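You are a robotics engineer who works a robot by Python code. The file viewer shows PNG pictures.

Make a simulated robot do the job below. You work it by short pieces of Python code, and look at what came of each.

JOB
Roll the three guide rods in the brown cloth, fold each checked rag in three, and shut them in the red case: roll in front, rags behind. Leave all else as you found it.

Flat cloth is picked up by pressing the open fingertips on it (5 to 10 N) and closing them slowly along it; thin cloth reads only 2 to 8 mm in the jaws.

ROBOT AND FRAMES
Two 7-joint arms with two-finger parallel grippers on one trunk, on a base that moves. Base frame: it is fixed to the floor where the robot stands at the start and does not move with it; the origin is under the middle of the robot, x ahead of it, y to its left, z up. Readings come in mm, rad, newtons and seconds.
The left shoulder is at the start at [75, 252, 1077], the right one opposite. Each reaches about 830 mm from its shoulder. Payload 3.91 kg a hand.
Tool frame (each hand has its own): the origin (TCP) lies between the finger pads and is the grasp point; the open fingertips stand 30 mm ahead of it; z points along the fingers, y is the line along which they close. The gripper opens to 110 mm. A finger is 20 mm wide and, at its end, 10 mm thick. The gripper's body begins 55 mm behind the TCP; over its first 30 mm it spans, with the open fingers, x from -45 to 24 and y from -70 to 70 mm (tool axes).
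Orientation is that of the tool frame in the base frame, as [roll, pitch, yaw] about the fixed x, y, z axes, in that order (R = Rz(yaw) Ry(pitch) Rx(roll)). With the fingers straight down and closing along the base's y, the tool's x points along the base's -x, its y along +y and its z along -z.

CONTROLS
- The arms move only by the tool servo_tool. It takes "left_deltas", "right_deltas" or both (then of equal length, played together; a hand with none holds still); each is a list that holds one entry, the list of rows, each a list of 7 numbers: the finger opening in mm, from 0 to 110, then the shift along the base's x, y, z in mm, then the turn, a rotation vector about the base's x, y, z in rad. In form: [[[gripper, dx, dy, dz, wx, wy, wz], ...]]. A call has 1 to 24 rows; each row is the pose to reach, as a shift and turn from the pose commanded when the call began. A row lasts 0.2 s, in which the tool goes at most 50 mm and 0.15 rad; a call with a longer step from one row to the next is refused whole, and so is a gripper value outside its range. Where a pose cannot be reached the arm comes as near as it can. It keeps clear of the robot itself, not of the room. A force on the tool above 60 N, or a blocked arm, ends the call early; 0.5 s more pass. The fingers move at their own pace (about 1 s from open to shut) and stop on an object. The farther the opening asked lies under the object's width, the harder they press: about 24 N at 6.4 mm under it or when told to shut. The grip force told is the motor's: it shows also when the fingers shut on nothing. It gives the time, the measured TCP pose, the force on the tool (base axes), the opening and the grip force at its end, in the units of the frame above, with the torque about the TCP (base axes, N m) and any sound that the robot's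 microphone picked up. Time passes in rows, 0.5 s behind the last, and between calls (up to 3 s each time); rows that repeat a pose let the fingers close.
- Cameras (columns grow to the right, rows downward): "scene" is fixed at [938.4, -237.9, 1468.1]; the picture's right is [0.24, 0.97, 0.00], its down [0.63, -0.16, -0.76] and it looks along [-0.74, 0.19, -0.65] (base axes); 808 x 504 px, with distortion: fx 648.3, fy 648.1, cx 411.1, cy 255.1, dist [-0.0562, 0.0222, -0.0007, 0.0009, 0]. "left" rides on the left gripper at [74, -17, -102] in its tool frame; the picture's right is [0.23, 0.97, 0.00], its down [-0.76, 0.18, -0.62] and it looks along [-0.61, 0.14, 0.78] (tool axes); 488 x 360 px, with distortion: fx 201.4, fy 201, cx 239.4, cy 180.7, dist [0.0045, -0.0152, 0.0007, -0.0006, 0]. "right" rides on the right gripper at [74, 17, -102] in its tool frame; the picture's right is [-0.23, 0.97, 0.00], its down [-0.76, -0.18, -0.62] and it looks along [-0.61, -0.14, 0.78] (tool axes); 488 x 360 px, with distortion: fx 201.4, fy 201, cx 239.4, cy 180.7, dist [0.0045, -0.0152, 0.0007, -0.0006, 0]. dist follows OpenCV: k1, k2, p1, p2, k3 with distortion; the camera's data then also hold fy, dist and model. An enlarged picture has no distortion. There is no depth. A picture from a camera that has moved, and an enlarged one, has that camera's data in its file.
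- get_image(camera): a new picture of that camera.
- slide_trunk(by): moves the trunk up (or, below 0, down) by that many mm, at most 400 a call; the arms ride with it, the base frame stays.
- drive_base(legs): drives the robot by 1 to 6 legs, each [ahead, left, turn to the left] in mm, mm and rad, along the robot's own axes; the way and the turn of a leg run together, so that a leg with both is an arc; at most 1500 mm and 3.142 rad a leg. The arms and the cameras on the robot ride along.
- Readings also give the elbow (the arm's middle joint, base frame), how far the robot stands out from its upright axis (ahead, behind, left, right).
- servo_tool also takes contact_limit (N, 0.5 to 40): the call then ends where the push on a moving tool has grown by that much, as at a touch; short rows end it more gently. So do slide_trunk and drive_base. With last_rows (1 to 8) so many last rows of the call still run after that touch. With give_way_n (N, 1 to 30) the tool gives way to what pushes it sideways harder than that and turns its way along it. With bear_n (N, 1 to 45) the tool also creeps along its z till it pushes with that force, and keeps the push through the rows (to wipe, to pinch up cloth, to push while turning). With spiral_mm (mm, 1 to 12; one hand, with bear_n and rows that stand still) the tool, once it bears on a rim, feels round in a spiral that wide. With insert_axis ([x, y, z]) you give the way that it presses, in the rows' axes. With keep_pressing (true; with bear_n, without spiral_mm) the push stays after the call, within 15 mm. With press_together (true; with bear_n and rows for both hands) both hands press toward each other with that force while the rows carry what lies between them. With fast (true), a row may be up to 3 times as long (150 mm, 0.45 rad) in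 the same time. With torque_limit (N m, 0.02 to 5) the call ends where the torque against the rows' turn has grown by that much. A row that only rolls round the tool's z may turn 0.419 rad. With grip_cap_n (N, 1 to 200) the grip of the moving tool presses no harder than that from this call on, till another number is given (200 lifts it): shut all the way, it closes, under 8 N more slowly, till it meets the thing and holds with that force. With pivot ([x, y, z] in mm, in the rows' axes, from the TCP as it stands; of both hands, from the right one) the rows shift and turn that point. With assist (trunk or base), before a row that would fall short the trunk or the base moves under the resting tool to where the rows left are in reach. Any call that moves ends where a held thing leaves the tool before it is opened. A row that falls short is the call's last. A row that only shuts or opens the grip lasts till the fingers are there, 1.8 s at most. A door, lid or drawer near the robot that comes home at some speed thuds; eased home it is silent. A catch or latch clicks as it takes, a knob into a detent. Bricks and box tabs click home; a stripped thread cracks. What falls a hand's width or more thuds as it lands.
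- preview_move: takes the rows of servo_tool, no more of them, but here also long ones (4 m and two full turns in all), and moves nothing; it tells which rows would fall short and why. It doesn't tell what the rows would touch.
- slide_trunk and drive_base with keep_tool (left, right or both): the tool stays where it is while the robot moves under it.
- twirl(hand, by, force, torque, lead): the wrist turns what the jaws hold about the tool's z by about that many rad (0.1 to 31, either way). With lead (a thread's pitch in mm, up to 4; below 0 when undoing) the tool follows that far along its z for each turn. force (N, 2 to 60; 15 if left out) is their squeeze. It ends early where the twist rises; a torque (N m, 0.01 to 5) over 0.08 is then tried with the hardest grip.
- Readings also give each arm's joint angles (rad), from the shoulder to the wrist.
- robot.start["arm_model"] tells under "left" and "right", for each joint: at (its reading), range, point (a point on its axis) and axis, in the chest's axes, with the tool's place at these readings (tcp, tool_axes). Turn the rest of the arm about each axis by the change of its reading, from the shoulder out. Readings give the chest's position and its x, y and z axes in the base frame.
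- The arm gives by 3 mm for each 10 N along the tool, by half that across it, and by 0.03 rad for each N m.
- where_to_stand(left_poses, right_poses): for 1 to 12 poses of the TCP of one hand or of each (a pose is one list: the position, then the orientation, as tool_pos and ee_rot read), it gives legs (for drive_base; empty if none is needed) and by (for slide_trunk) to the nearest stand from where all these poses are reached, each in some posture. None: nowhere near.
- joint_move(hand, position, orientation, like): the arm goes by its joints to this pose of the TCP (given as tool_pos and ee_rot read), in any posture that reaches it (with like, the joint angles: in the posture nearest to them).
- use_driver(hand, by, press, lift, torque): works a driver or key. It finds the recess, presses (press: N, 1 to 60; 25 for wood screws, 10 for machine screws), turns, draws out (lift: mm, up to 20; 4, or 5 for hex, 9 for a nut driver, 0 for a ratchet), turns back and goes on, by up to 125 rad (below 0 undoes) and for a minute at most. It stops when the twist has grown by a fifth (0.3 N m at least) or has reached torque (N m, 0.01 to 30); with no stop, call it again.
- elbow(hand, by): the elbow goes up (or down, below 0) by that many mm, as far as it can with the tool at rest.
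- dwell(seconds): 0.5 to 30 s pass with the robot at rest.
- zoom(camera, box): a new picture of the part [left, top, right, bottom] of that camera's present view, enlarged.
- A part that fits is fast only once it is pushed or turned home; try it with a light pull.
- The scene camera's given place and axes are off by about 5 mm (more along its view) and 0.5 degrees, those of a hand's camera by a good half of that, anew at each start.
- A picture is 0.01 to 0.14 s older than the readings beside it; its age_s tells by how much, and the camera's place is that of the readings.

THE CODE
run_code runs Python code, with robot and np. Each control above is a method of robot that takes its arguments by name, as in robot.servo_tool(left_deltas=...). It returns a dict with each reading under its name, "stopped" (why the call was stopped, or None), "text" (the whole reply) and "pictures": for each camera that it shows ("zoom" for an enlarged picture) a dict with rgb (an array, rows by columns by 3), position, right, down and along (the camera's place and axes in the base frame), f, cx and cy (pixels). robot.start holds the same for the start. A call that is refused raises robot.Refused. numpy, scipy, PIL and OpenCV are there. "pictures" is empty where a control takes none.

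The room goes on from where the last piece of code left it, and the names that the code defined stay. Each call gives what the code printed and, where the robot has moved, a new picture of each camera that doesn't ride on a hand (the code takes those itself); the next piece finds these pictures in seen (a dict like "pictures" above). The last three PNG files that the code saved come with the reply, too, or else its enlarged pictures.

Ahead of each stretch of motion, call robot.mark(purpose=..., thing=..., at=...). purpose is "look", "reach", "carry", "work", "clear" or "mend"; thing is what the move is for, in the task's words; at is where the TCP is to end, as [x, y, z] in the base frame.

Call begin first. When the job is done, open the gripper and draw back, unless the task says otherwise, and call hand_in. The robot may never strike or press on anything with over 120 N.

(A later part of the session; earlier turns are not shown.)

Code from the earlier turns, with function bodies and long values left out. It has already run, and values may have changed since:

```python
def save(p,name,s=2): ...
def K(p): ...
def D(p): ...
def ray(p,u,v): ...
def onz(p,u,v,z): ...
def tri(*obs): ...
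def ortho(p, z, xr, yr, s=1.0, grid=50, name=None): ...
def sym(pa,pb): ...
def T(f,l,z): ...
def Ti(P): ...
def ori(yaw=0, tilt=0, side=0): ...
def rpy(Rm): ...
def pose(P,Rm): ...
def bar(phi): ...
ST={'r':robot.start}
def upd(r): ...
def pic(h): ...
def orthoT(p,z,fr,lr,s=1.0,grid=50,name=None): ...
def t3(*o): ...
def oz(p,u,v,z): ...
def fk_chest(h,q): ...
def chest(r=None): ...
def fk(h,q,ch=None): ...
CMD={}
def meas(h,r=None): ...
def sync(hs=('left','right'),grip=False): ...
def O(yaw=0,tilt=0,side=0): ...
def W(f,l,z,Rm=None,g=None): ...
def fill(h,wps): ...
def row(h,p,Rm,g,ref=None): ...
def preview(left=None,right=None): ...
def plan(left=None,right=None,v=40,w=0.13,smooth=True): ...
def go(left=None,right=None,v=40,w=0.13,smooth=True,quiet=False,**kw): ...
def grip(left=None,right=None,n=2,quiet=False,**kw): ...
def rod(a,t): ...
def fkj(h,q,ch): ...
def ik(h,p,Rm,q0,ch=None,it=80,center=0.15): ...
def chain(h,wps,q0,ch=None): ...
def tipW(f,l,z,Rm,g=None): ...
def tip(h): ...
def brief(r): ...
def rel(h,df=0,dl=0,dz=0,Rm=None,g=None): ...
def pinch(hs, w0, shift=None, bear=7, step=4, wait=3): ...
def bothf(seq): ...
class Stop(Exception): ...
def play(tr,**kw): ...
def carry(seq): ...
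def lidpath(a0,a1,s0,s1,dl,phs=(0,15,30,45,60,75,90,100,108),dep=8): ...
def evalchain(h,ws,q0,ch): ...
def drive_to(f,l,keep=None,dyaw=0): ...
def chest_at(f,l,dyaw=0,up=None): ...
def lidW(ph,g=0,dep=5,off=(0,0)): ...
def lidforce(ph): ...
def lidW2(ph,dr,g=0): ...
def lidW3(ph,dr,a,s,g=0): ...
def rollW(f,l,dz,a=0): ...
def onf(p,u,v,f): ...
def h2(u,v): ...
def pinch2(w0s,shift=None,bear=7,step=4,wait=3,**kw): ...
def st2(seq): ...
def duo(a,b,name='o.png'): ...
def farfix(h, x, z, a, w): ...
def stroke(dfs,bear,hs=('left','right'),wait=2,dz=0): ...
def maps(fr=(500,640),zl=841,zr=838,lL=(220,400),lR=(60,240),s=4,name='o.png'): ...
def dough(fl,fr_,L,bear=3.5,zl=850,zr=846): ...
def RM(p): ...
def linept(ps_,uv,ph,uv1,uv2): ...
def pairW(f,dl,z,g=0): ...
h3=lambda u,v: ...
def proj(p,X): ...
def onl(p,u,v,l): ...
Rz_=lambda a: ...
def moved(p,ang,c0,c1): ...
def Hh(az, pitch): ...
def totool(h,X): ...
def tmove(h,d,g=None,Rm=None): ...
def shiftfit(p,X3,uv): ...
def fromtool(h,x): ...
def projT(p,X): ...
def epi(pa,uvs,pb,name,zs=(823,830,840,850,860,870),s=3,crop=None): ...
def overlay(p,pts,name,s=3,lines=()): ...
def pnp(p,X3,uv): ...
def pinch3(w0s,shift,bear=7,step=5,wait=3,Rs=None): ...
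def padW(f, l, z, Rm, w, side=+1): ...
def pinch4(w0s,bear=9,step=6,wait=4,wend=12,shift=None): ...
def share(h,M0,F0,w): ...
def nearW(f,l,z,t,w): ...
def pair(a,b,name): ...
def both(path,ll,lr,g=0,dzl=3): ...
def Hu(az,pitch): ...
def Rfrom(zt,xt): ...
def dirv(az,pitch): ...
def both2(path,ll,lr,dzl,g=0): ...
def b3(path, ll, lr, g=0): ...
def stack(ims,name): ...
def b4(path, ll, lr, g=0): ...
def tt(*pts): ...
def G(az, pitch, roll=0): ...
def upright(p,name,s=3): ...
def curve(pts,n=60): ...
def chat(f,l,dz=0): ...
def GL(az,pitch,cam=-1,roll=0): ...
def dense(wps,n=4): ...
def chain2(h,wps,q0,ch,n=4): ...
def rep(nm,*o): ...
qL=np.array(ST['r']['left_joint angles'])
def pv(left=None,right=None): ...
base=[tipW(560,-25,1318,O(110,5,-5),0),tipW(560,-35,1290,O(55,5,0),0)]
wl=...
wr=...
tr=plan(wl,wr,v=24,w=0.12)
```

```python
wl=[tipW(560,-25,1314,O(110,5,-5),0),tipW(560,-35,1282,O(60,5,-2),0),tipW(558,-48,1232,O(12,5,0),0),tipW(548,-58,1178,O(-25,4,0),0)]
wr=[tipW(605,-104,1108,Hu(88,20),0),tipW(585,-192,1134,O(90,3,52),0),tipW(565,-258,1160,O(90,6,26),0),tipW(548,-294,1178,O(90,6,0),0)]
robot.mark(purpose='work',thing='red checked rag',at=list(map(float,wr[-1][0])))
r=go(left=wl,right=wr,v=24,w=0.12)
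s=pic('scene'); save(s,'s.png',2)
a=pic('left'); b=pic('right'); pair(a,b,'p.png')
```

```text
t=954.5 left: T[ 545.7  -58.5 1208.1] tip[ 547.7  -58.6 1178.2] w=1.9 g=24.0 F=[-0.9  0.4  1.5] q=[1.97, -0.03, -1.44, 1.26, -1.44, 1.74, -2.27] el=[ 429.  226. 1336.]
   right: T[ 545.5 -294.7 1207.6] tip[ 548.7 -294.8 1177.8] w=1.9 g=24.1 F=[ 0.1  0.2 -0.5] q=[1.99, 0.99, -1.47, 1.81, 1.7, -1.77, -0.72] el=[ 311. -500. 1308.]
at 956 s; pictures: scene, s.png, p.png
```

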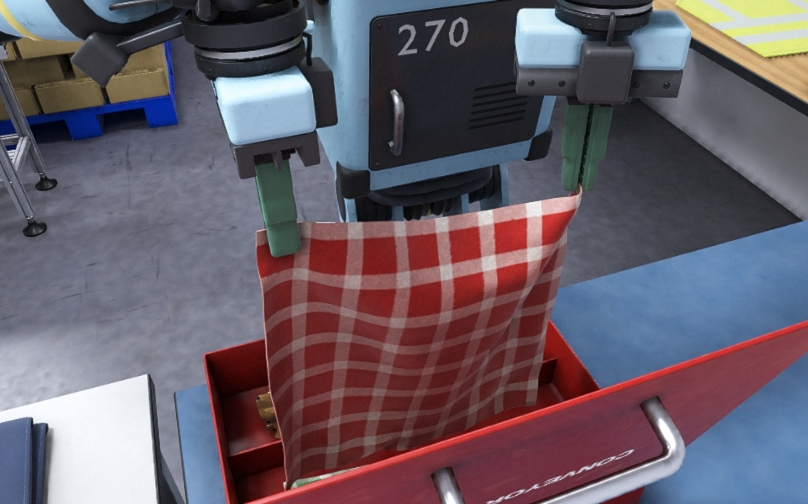

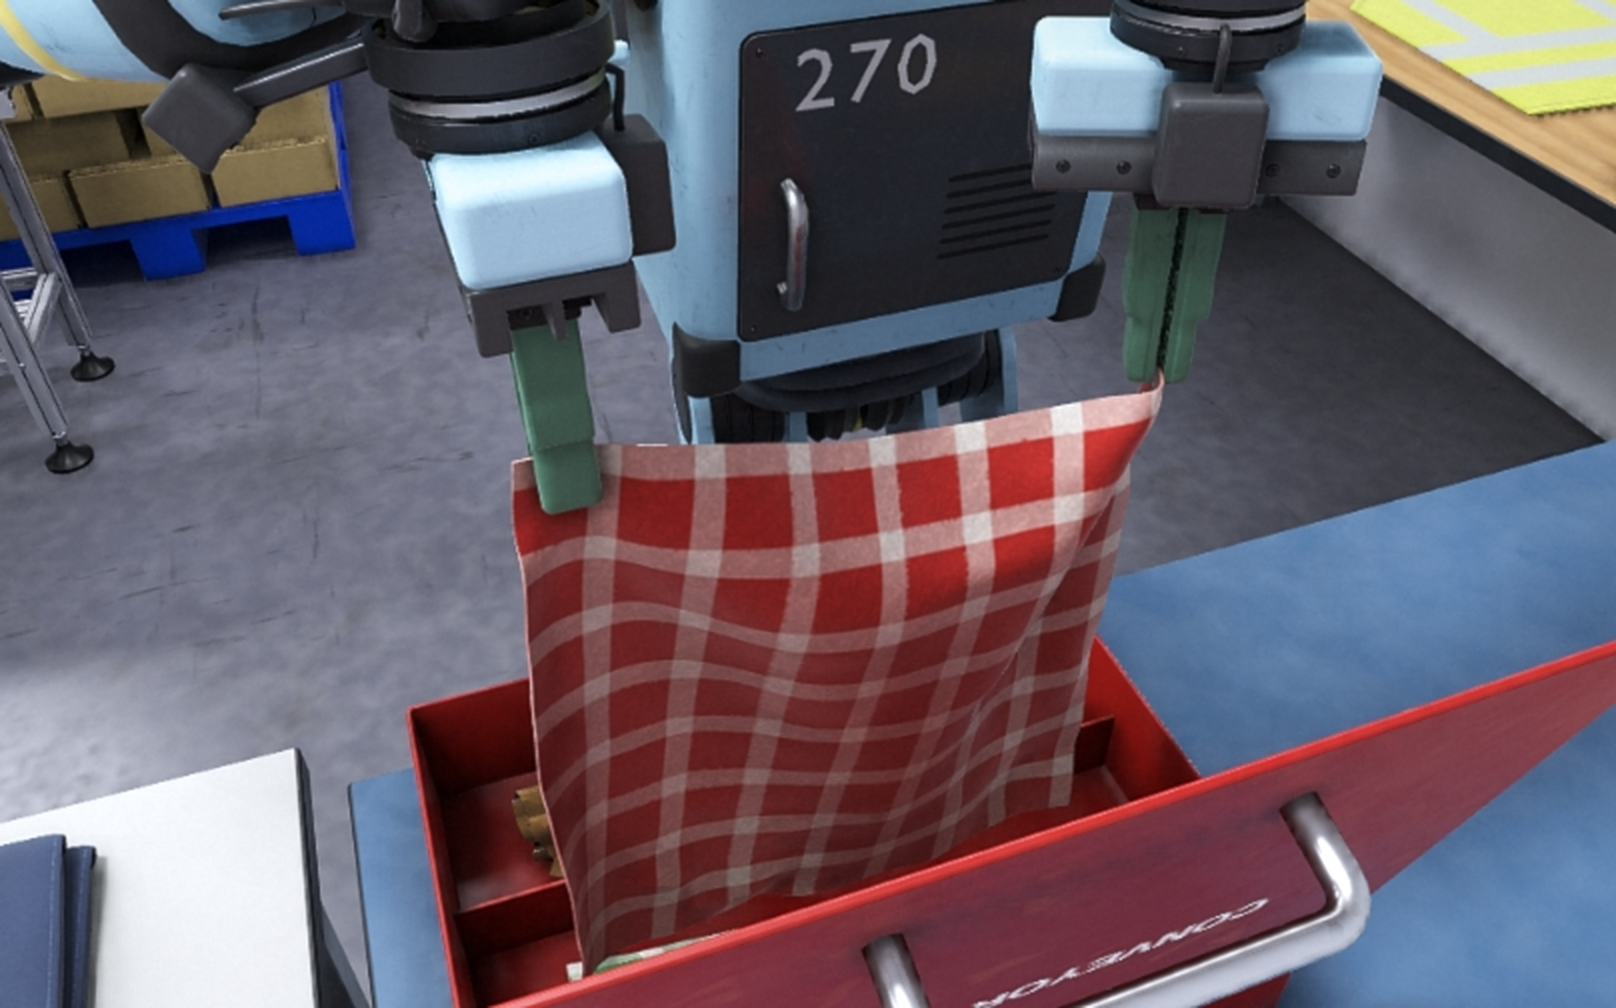

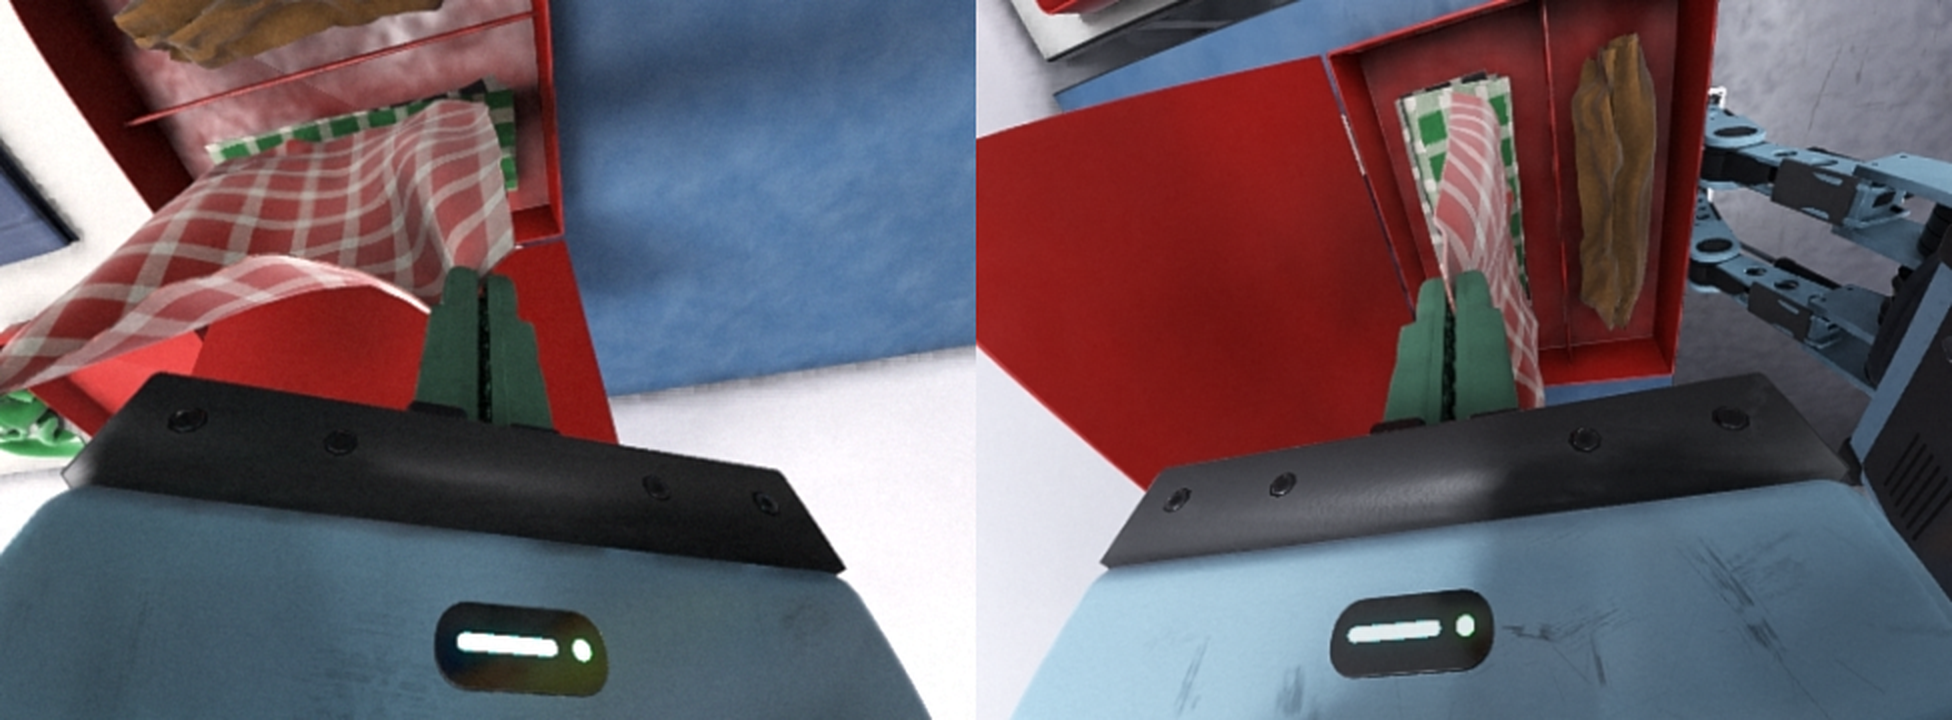

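```python
zs=robot.zoom(camera='scene',box=[510,150,630,225])['pictures']['zoom']; save(zs,'zs.png',1)
za=robot.zoom(camera='left',box=[170,85,310,188])['pictures']['zoom']; save(za,'za.png',2)
```

```text
at 956 s; pictures: zs.png, za.png
```

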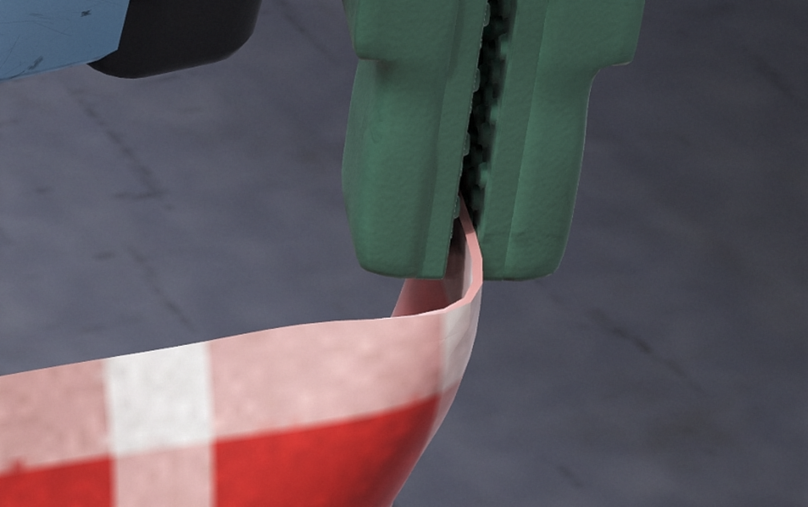

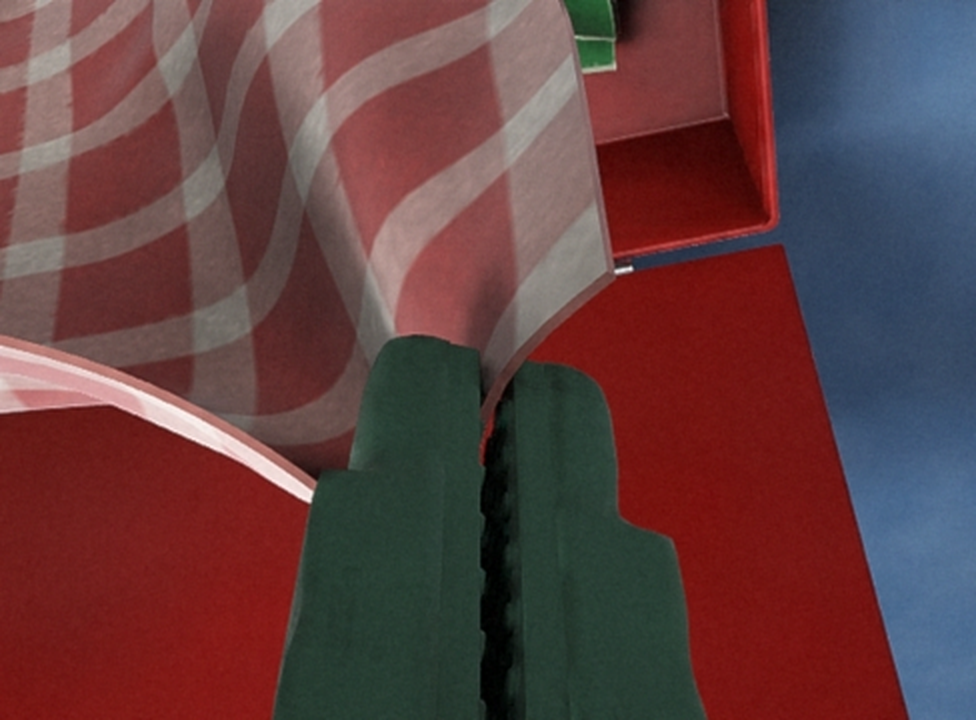

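```python
for y,t,sd in [(-30,4,0),(-35,4,0),(-40,0,-8),(-45,0,-15),(-35,4,-5)]:
    print(y,t,sd,pv(left=[tipW(540,-62,1186,O(y,t,sd),0)])[:170])
wl=[tipW(540,-62,1186,O(-30,4,-2),0)]; wr=[tipW(544,-311,1178,O(90,6,0),0)]
print(pv(left=wl,right=wr))
F0={h:Ti(ST['r'][h+'_contact_force']) for h in ('left','right')}
r=go(left=wl,right=wr,v=4,w=0.03,contact_limit=2.5)
for h in ('left','right'): CMD[h]=(CMD[h][0],CMD[h][1],0)
s=pic('scene'); save(s,'s.png',2)
a=pic('left'); b=pic('right'); pair(a,b,'p.png')
```

```text
-30 4 0 every row is in reach
-35 4 0 every row is in reach
-40 0 -8 every row is in reach
-45 0 -15 every row is in reach
-35 4 -5 every row is in reach
every row is in reach
t=957.7 left: T[ 537.7  -62.  1215.9] tip[ 539.7  -63.1 1186. ] w=1.9 g=23.8 F=[-0.8  0.5  1.5] q=[1.97, -0.02, -1.42, 1.29, -1.43, 1.73, -2.33] el=[ 430.  230. 1337.]
   right: T[ 541.3 -311.6 1207.2] tip[ 544.6 -311.6 1177.4] w=1.9 g=24.3 F=[ 0.1  0.2 -0.5] q=[1.98, 1.03, -1.46, 1.82, 1.7, -1.78, -0.76] el=[ 301. -509. 1305.]
at 958 s; pictures: scene, s.png, p.png
```

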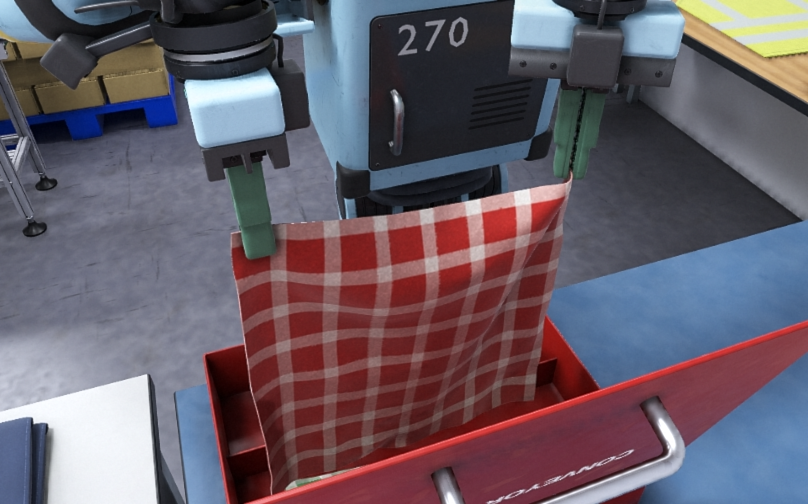

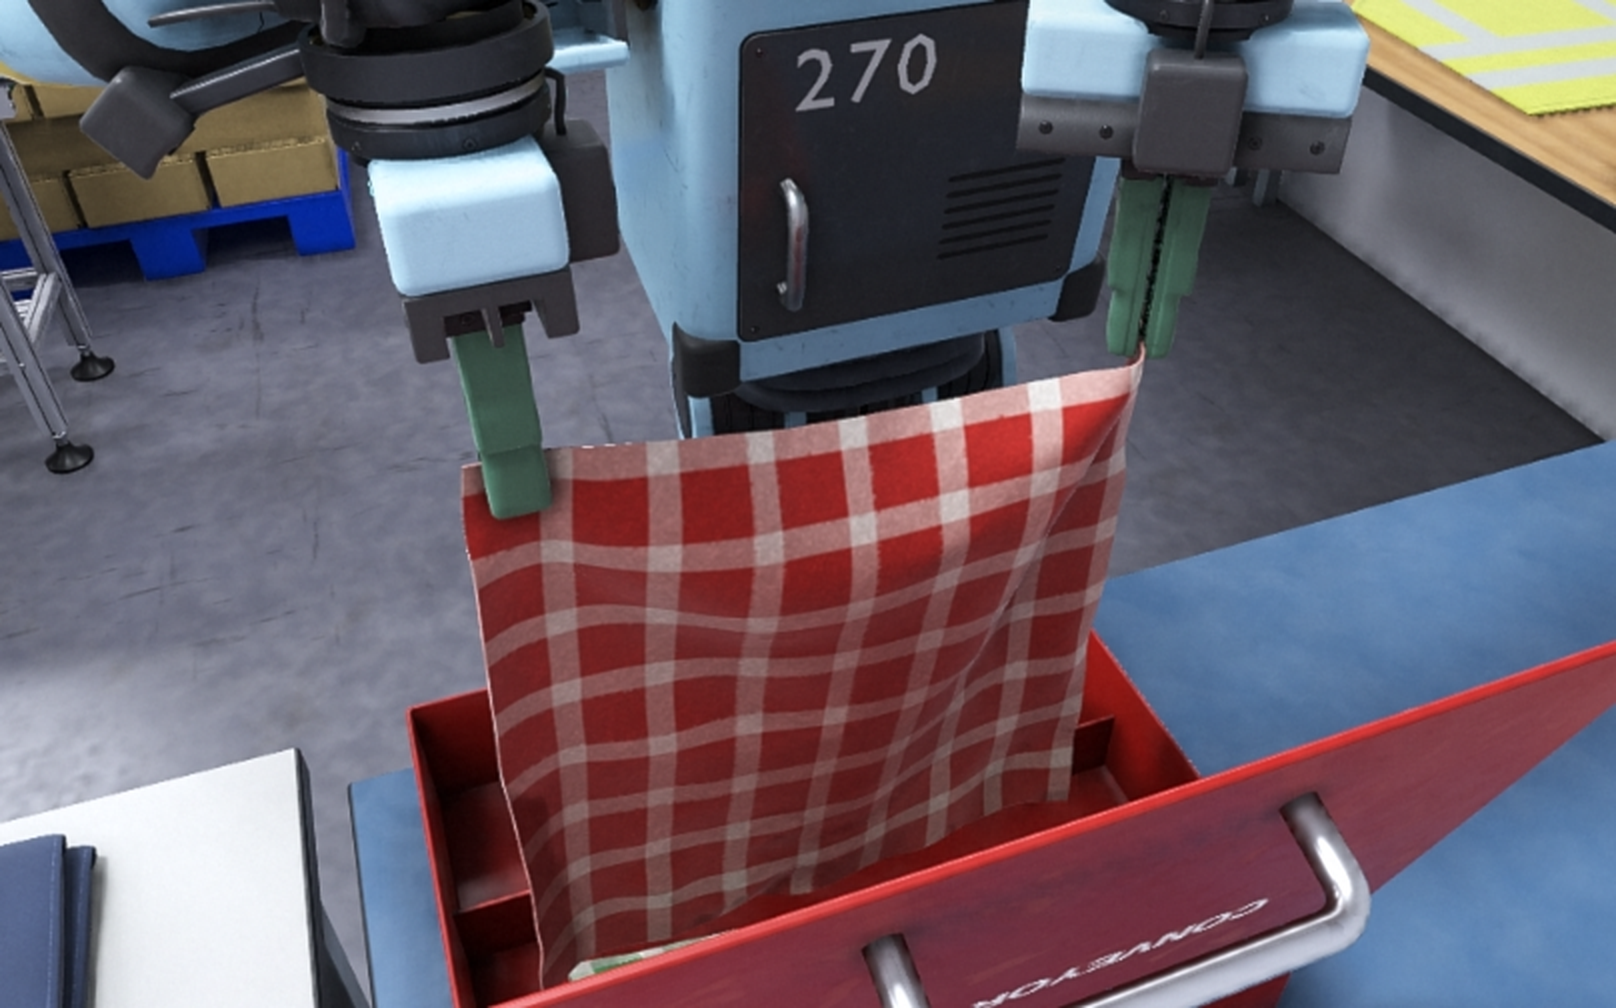

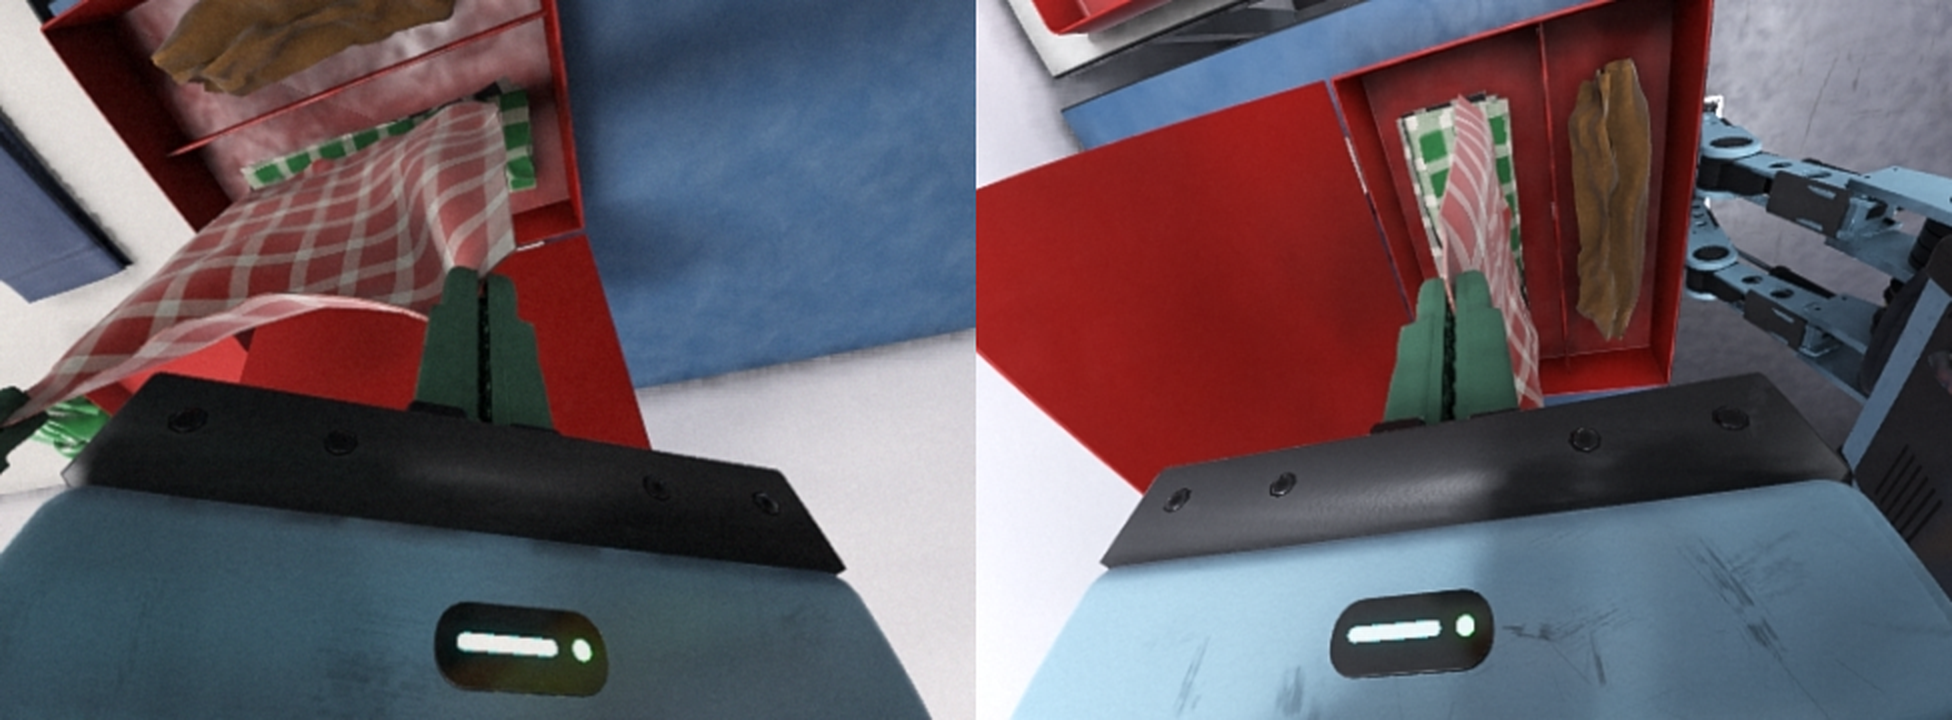

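```python
wl=[tipW(536,-60,1186,O(-35,4,-1),0)]; wr=[tipW(542,-316,1178,O(78,6,0),0)]
print(pv(left=wl,right=wr))
r=go(left=wl,right=wr,v=2,w=0.05,contact_limit=2.5)
for h in ('left','right'): CMD[h]=(CMD[h][0],CMD[h][1],0)
s=pic('scene'); save(s,'s.png',2)
a=pic('left'); b=pic('right'); pair(a,b,'p.png')
```

```text
every row is in reach
t=960.1 left: T[ 533.6  -60.  1215.6] tip[ 535.6  -60.5 1185.7] w=1.9 g=24.1 F=[-0.4  0.4  1.8] q=[1.98, -0.02, -1.42, 1.31, -1.43, 1.74, -2.4] el=[ 430.  230. 1338.]
   right: T[ 539.7 -316.6 1207.8] tip[ 542.8 -316.5 1178. ] w=1.9 g=24.4 F=[ 0.   0.4 -0.2] q=[1.98, 1.04, -1.46, 1.82, 1.7, -1.78, -0.56] el=[ 298. -510. 1304.]
at 961 s; pictures: scene, s.png, p.png
```

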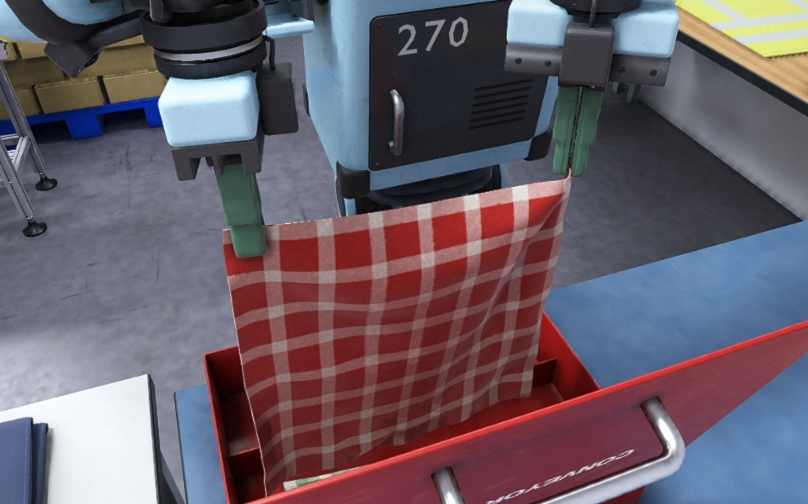

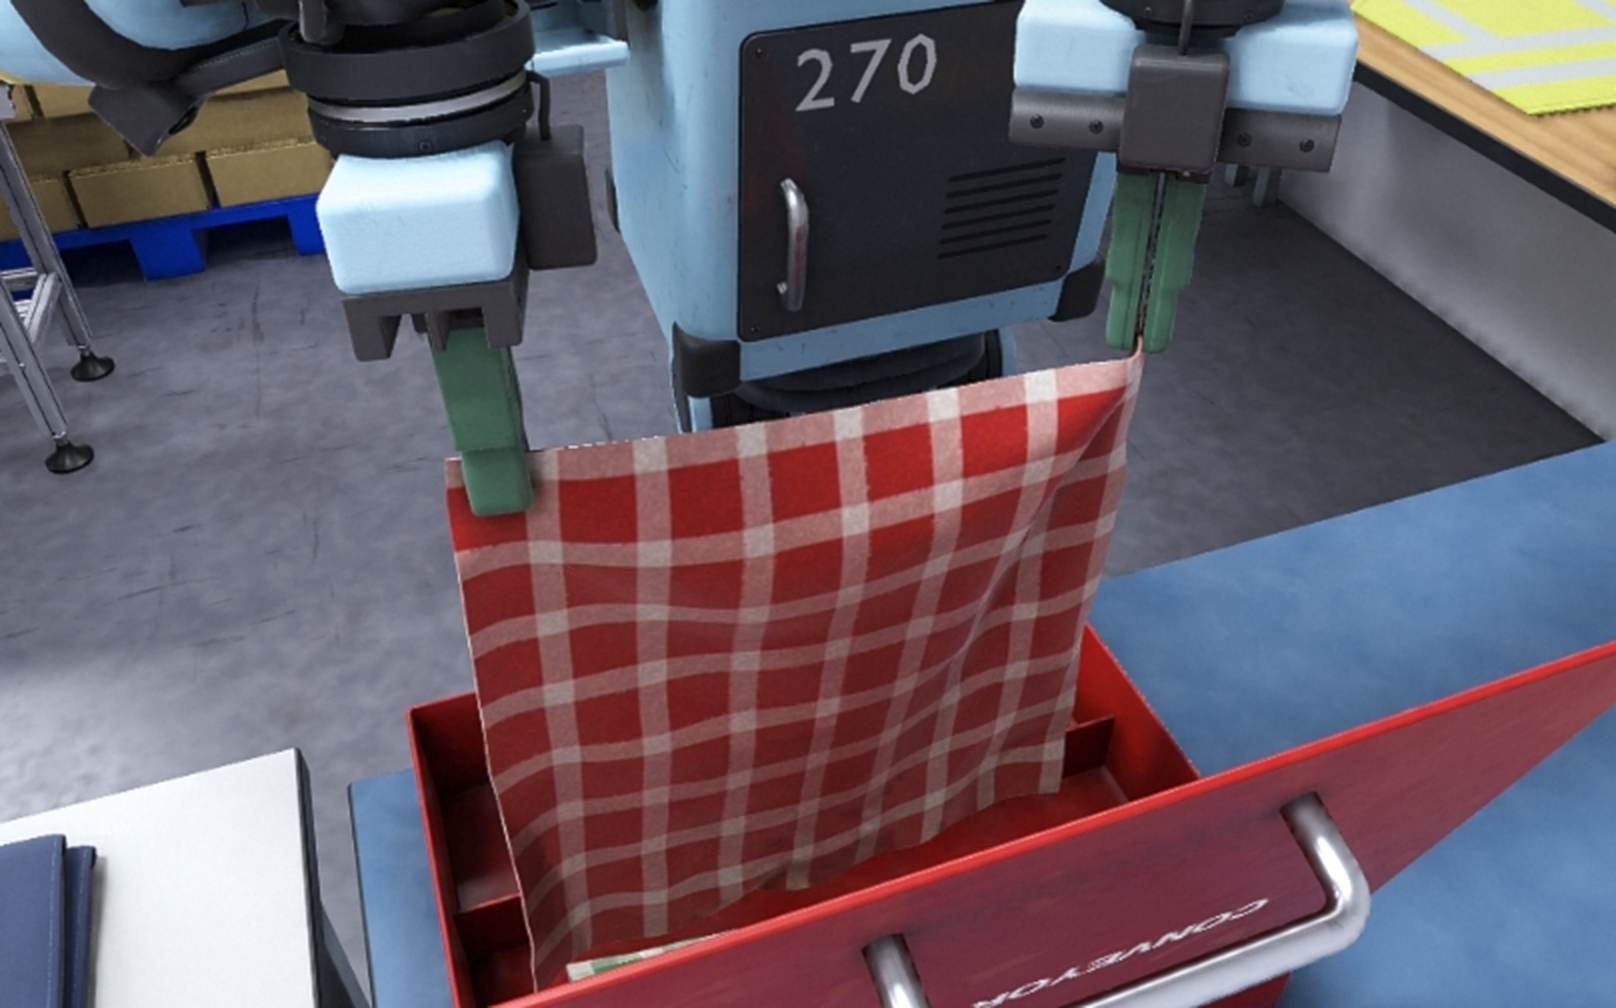

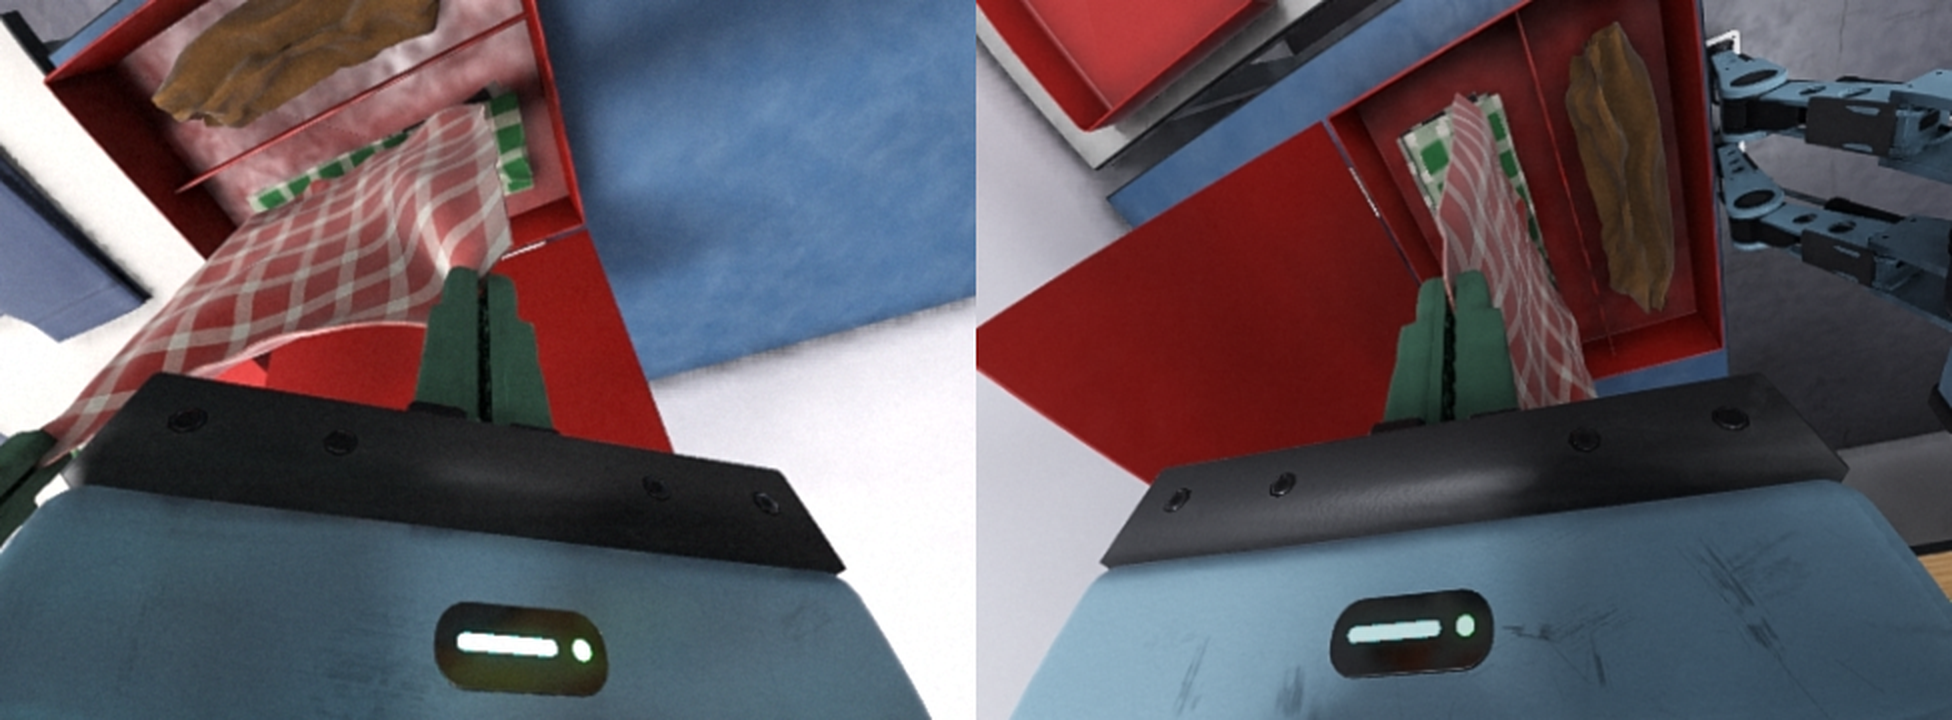

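```python
zs=robot.zoom(camera='scene',box=[250,320,550,504])['pictures']['zoom']; save(zs,'zs.png',2)
za=robot.zoom(camera='left',box=[110,30,280,155])['pictures']['zoom']; save(za,'za.png',3)
zb=robot.zoom(camera='right',box=[190,35,310,123])['pictures']['zoom']; save(zb,'zb.png',2)
```

```text
at 961 s; pictures: zs.png, za.png, zb.png
```

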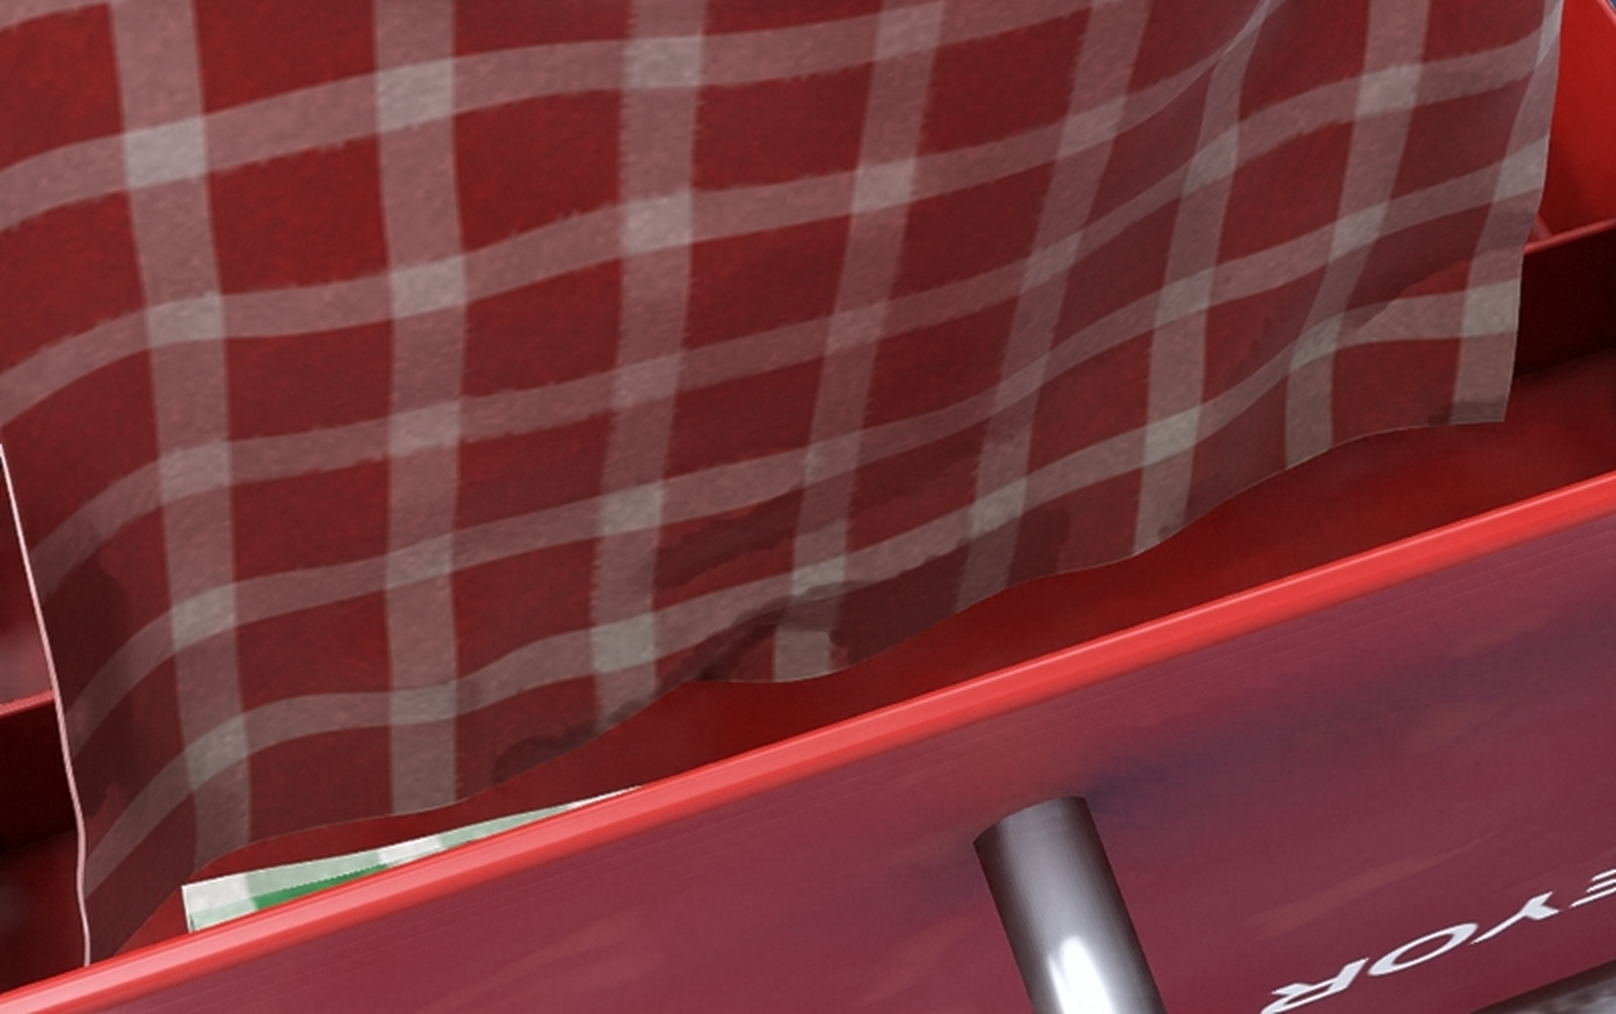

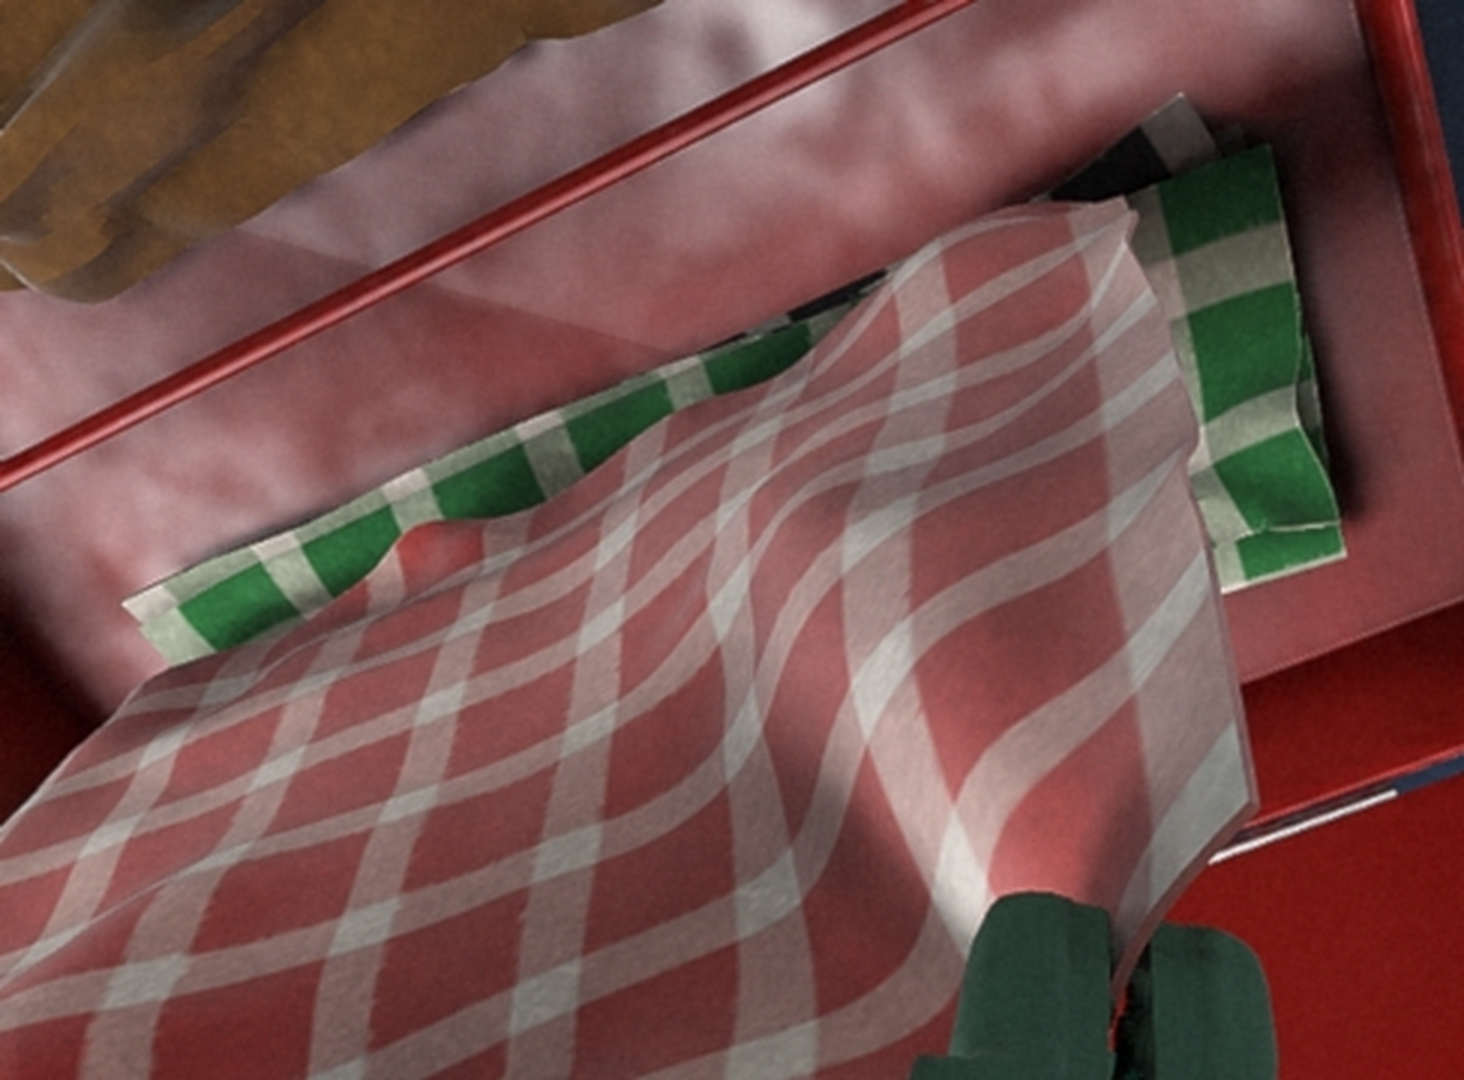

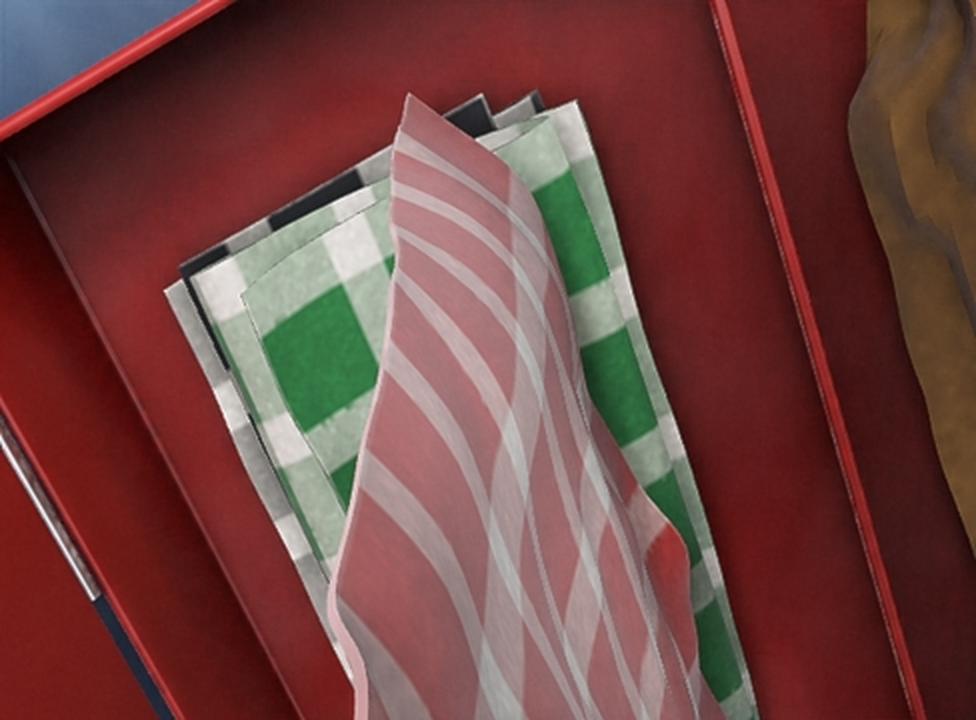

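```python
rep('BL',(zs,1504,422,2),(za,1124,198,3))
rep('bump',(zs,700,680,2),(za,430,522,3))
rep('bump b',(zs,700,680,2),(zb,684,545,2))
rep('band3',(zs,625,720,2),(za,378,565,3))
rep('BRband',(zs,85,880,2),(zb,400,143,2))
print('BR',[oz(zb,204,47,z).tolist() for z in (880,890,900)])
for z in (890,900):
    print(z,[oz(zs,u/2,v/2,z)[:2].tolist() for u,v in [(90,1000),(220,858),(425,808),(625,720),(700,680),(805,680),(985,598),(1160,540),(1310,458),(1504,422)]])
print('green corners',rep('g far right top',(zb,243,293,2),(zb,243,293,2)) if False else '')
rep('green near right',(zb,577,101,2),(za,122,603,3)); rep('green near right top',(zb,548,116,2),(za,140,628,3))
rep('green near right s',(zb,577,101,2),(zs,183,887,2))
```

```text
BL (array([530.4, -51.5, 870.4]), [0.1, 0.1])
bump (array([ 531.3, -232.8,  872.8]), [2.3, 2.3])
bump b (array([ 532.5, -230.9,  872. ]), [0.1, 0.1])
band3 (array([ 535.1, -249.9,  874.1]), [2.9, 2.9])
BRband (array([ 556.9, -349. ,  909.5]), [2.8, 2.8])
BR [[555.3, -350.9, 880.0], [553.9, -351.7, 890.0], [552.6, -352.5, 900.0]]
890 [[568.6, -355.8], [549.3, -328.4], [552.3, -290.5], [547.3, -250.2], [543.9, -234.1], [550.8, -215.2], [545.6, -176.0], [545.0, -138.4], [537.3, -101.8], [542.9, -60.6]]
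900 [[574.5, -355.4], [555.5, -328.4], [558.5, -291.2], [553.6, -251.6], [550.2, -235.8], [557.0, -217.2], [551.9, -178.8], [551.3, -141.8], [543.8, -105.8], [549.2, -65.3]]
green corners 
green near right (array([ 521.7, -331.3,  854. ]), [1.8, 1.8])
green near right top (array([ 528.8, -331.4,  854.5]), [1.9, 1.9])
green near right s (array([ 524.5, -333.1,  845.5]), [3.0, 3.0])
at 961 s; pictures: none, as the robot has not moved
```

```python
def b5(path,ll=-48,lr=-304,g=0):
    # f,z,tilt(right),right yaw, left tilt,left yaw,left side,dz,df
    wl=[tipW(f+df,ll,z+dz,O(y,tl,sl),g) for f,z,t,yr,tl,y,sl,dz,df in path]; wr=[tipW(f,lr,z,O(yr,t,0),g) for f,z,t,yr,tl,y,sl,dz,df in path]
    return wl,wr
pA=[(532,1176,6,70,3,-35,-2,9,-1),(546,1158,8,70,4,-35,-2,9,-1),(578,1134,10,70,5,-36,-2,9,-1),(640,1071,14,74,8,-38,-2,9,-1)]
pB=[(615,1051,11,76,6,-40,-2,9,0),(563,1008,4,78,0,-45,-2,9,0),(524,970,-4,80,-5,-50,-2,9,0),(516,956,-5,82,-6,-52,-2,9,0)]
pC=[(517,940,-4,83,-5,-52,-2,9,0),(535,919,0,84,-1,-52,-2,9,1),(570,888,6,85,5,-52,-2,8,3),(596,871,11,86,10,-52,-2,7,6),(610,864,14,86,13,-52,-2,6,9)]
wl,wr=b5(pA+pB+pC)
print(pv(left=wl,right=wr))
```

```text
every row is in reach
at 961 s; pictures: scene
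```

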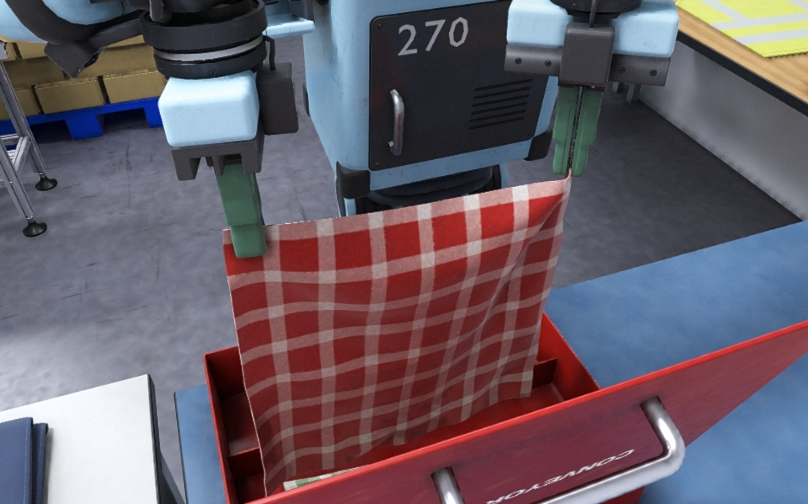

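```python
wl,wr=b5(pA)
robot.mark(purpose='work',thing='red checked rag',at=list(map(float,wr[-1][0])))
r=go(left=wl,right=wr,v=[4,10,13,13])
a=pic('left'); b=pic('right'); pair(a,b,'p.png')
ia=orthoT(a,853,(480,690),(-400,20),s=2.4,grid=50); ib=orthoT(b,850,(480,690),(-400,20),s=2.4,grid=50); stack([ia,ib],'o.png')
```

```text
t=964.2 left: T[ 634.8  -47.4 1109.6] tip[ 639.   -48.5 1079.9] w=1.9 g=23.8 F=[-0.5  0.6  2. ] q=[1.81, -0.06, -1.55, 1.03, -1.62, 1.53, -2.72] el=[ 439.  217. 1278.]
   right: T[ 633.7 -304.4 1100. ] tip[ 641.  -304.3 1070.9] w=1.9 g=24.1 F=[ 0.   0.2 -0.3] q=[1.78, 0.92, -1.55, 1.64, 1.44, -1.44, -0.56] el=[ 337. -485. 1264.]
at 965 s; pictures: scene, p.png, o.png
```

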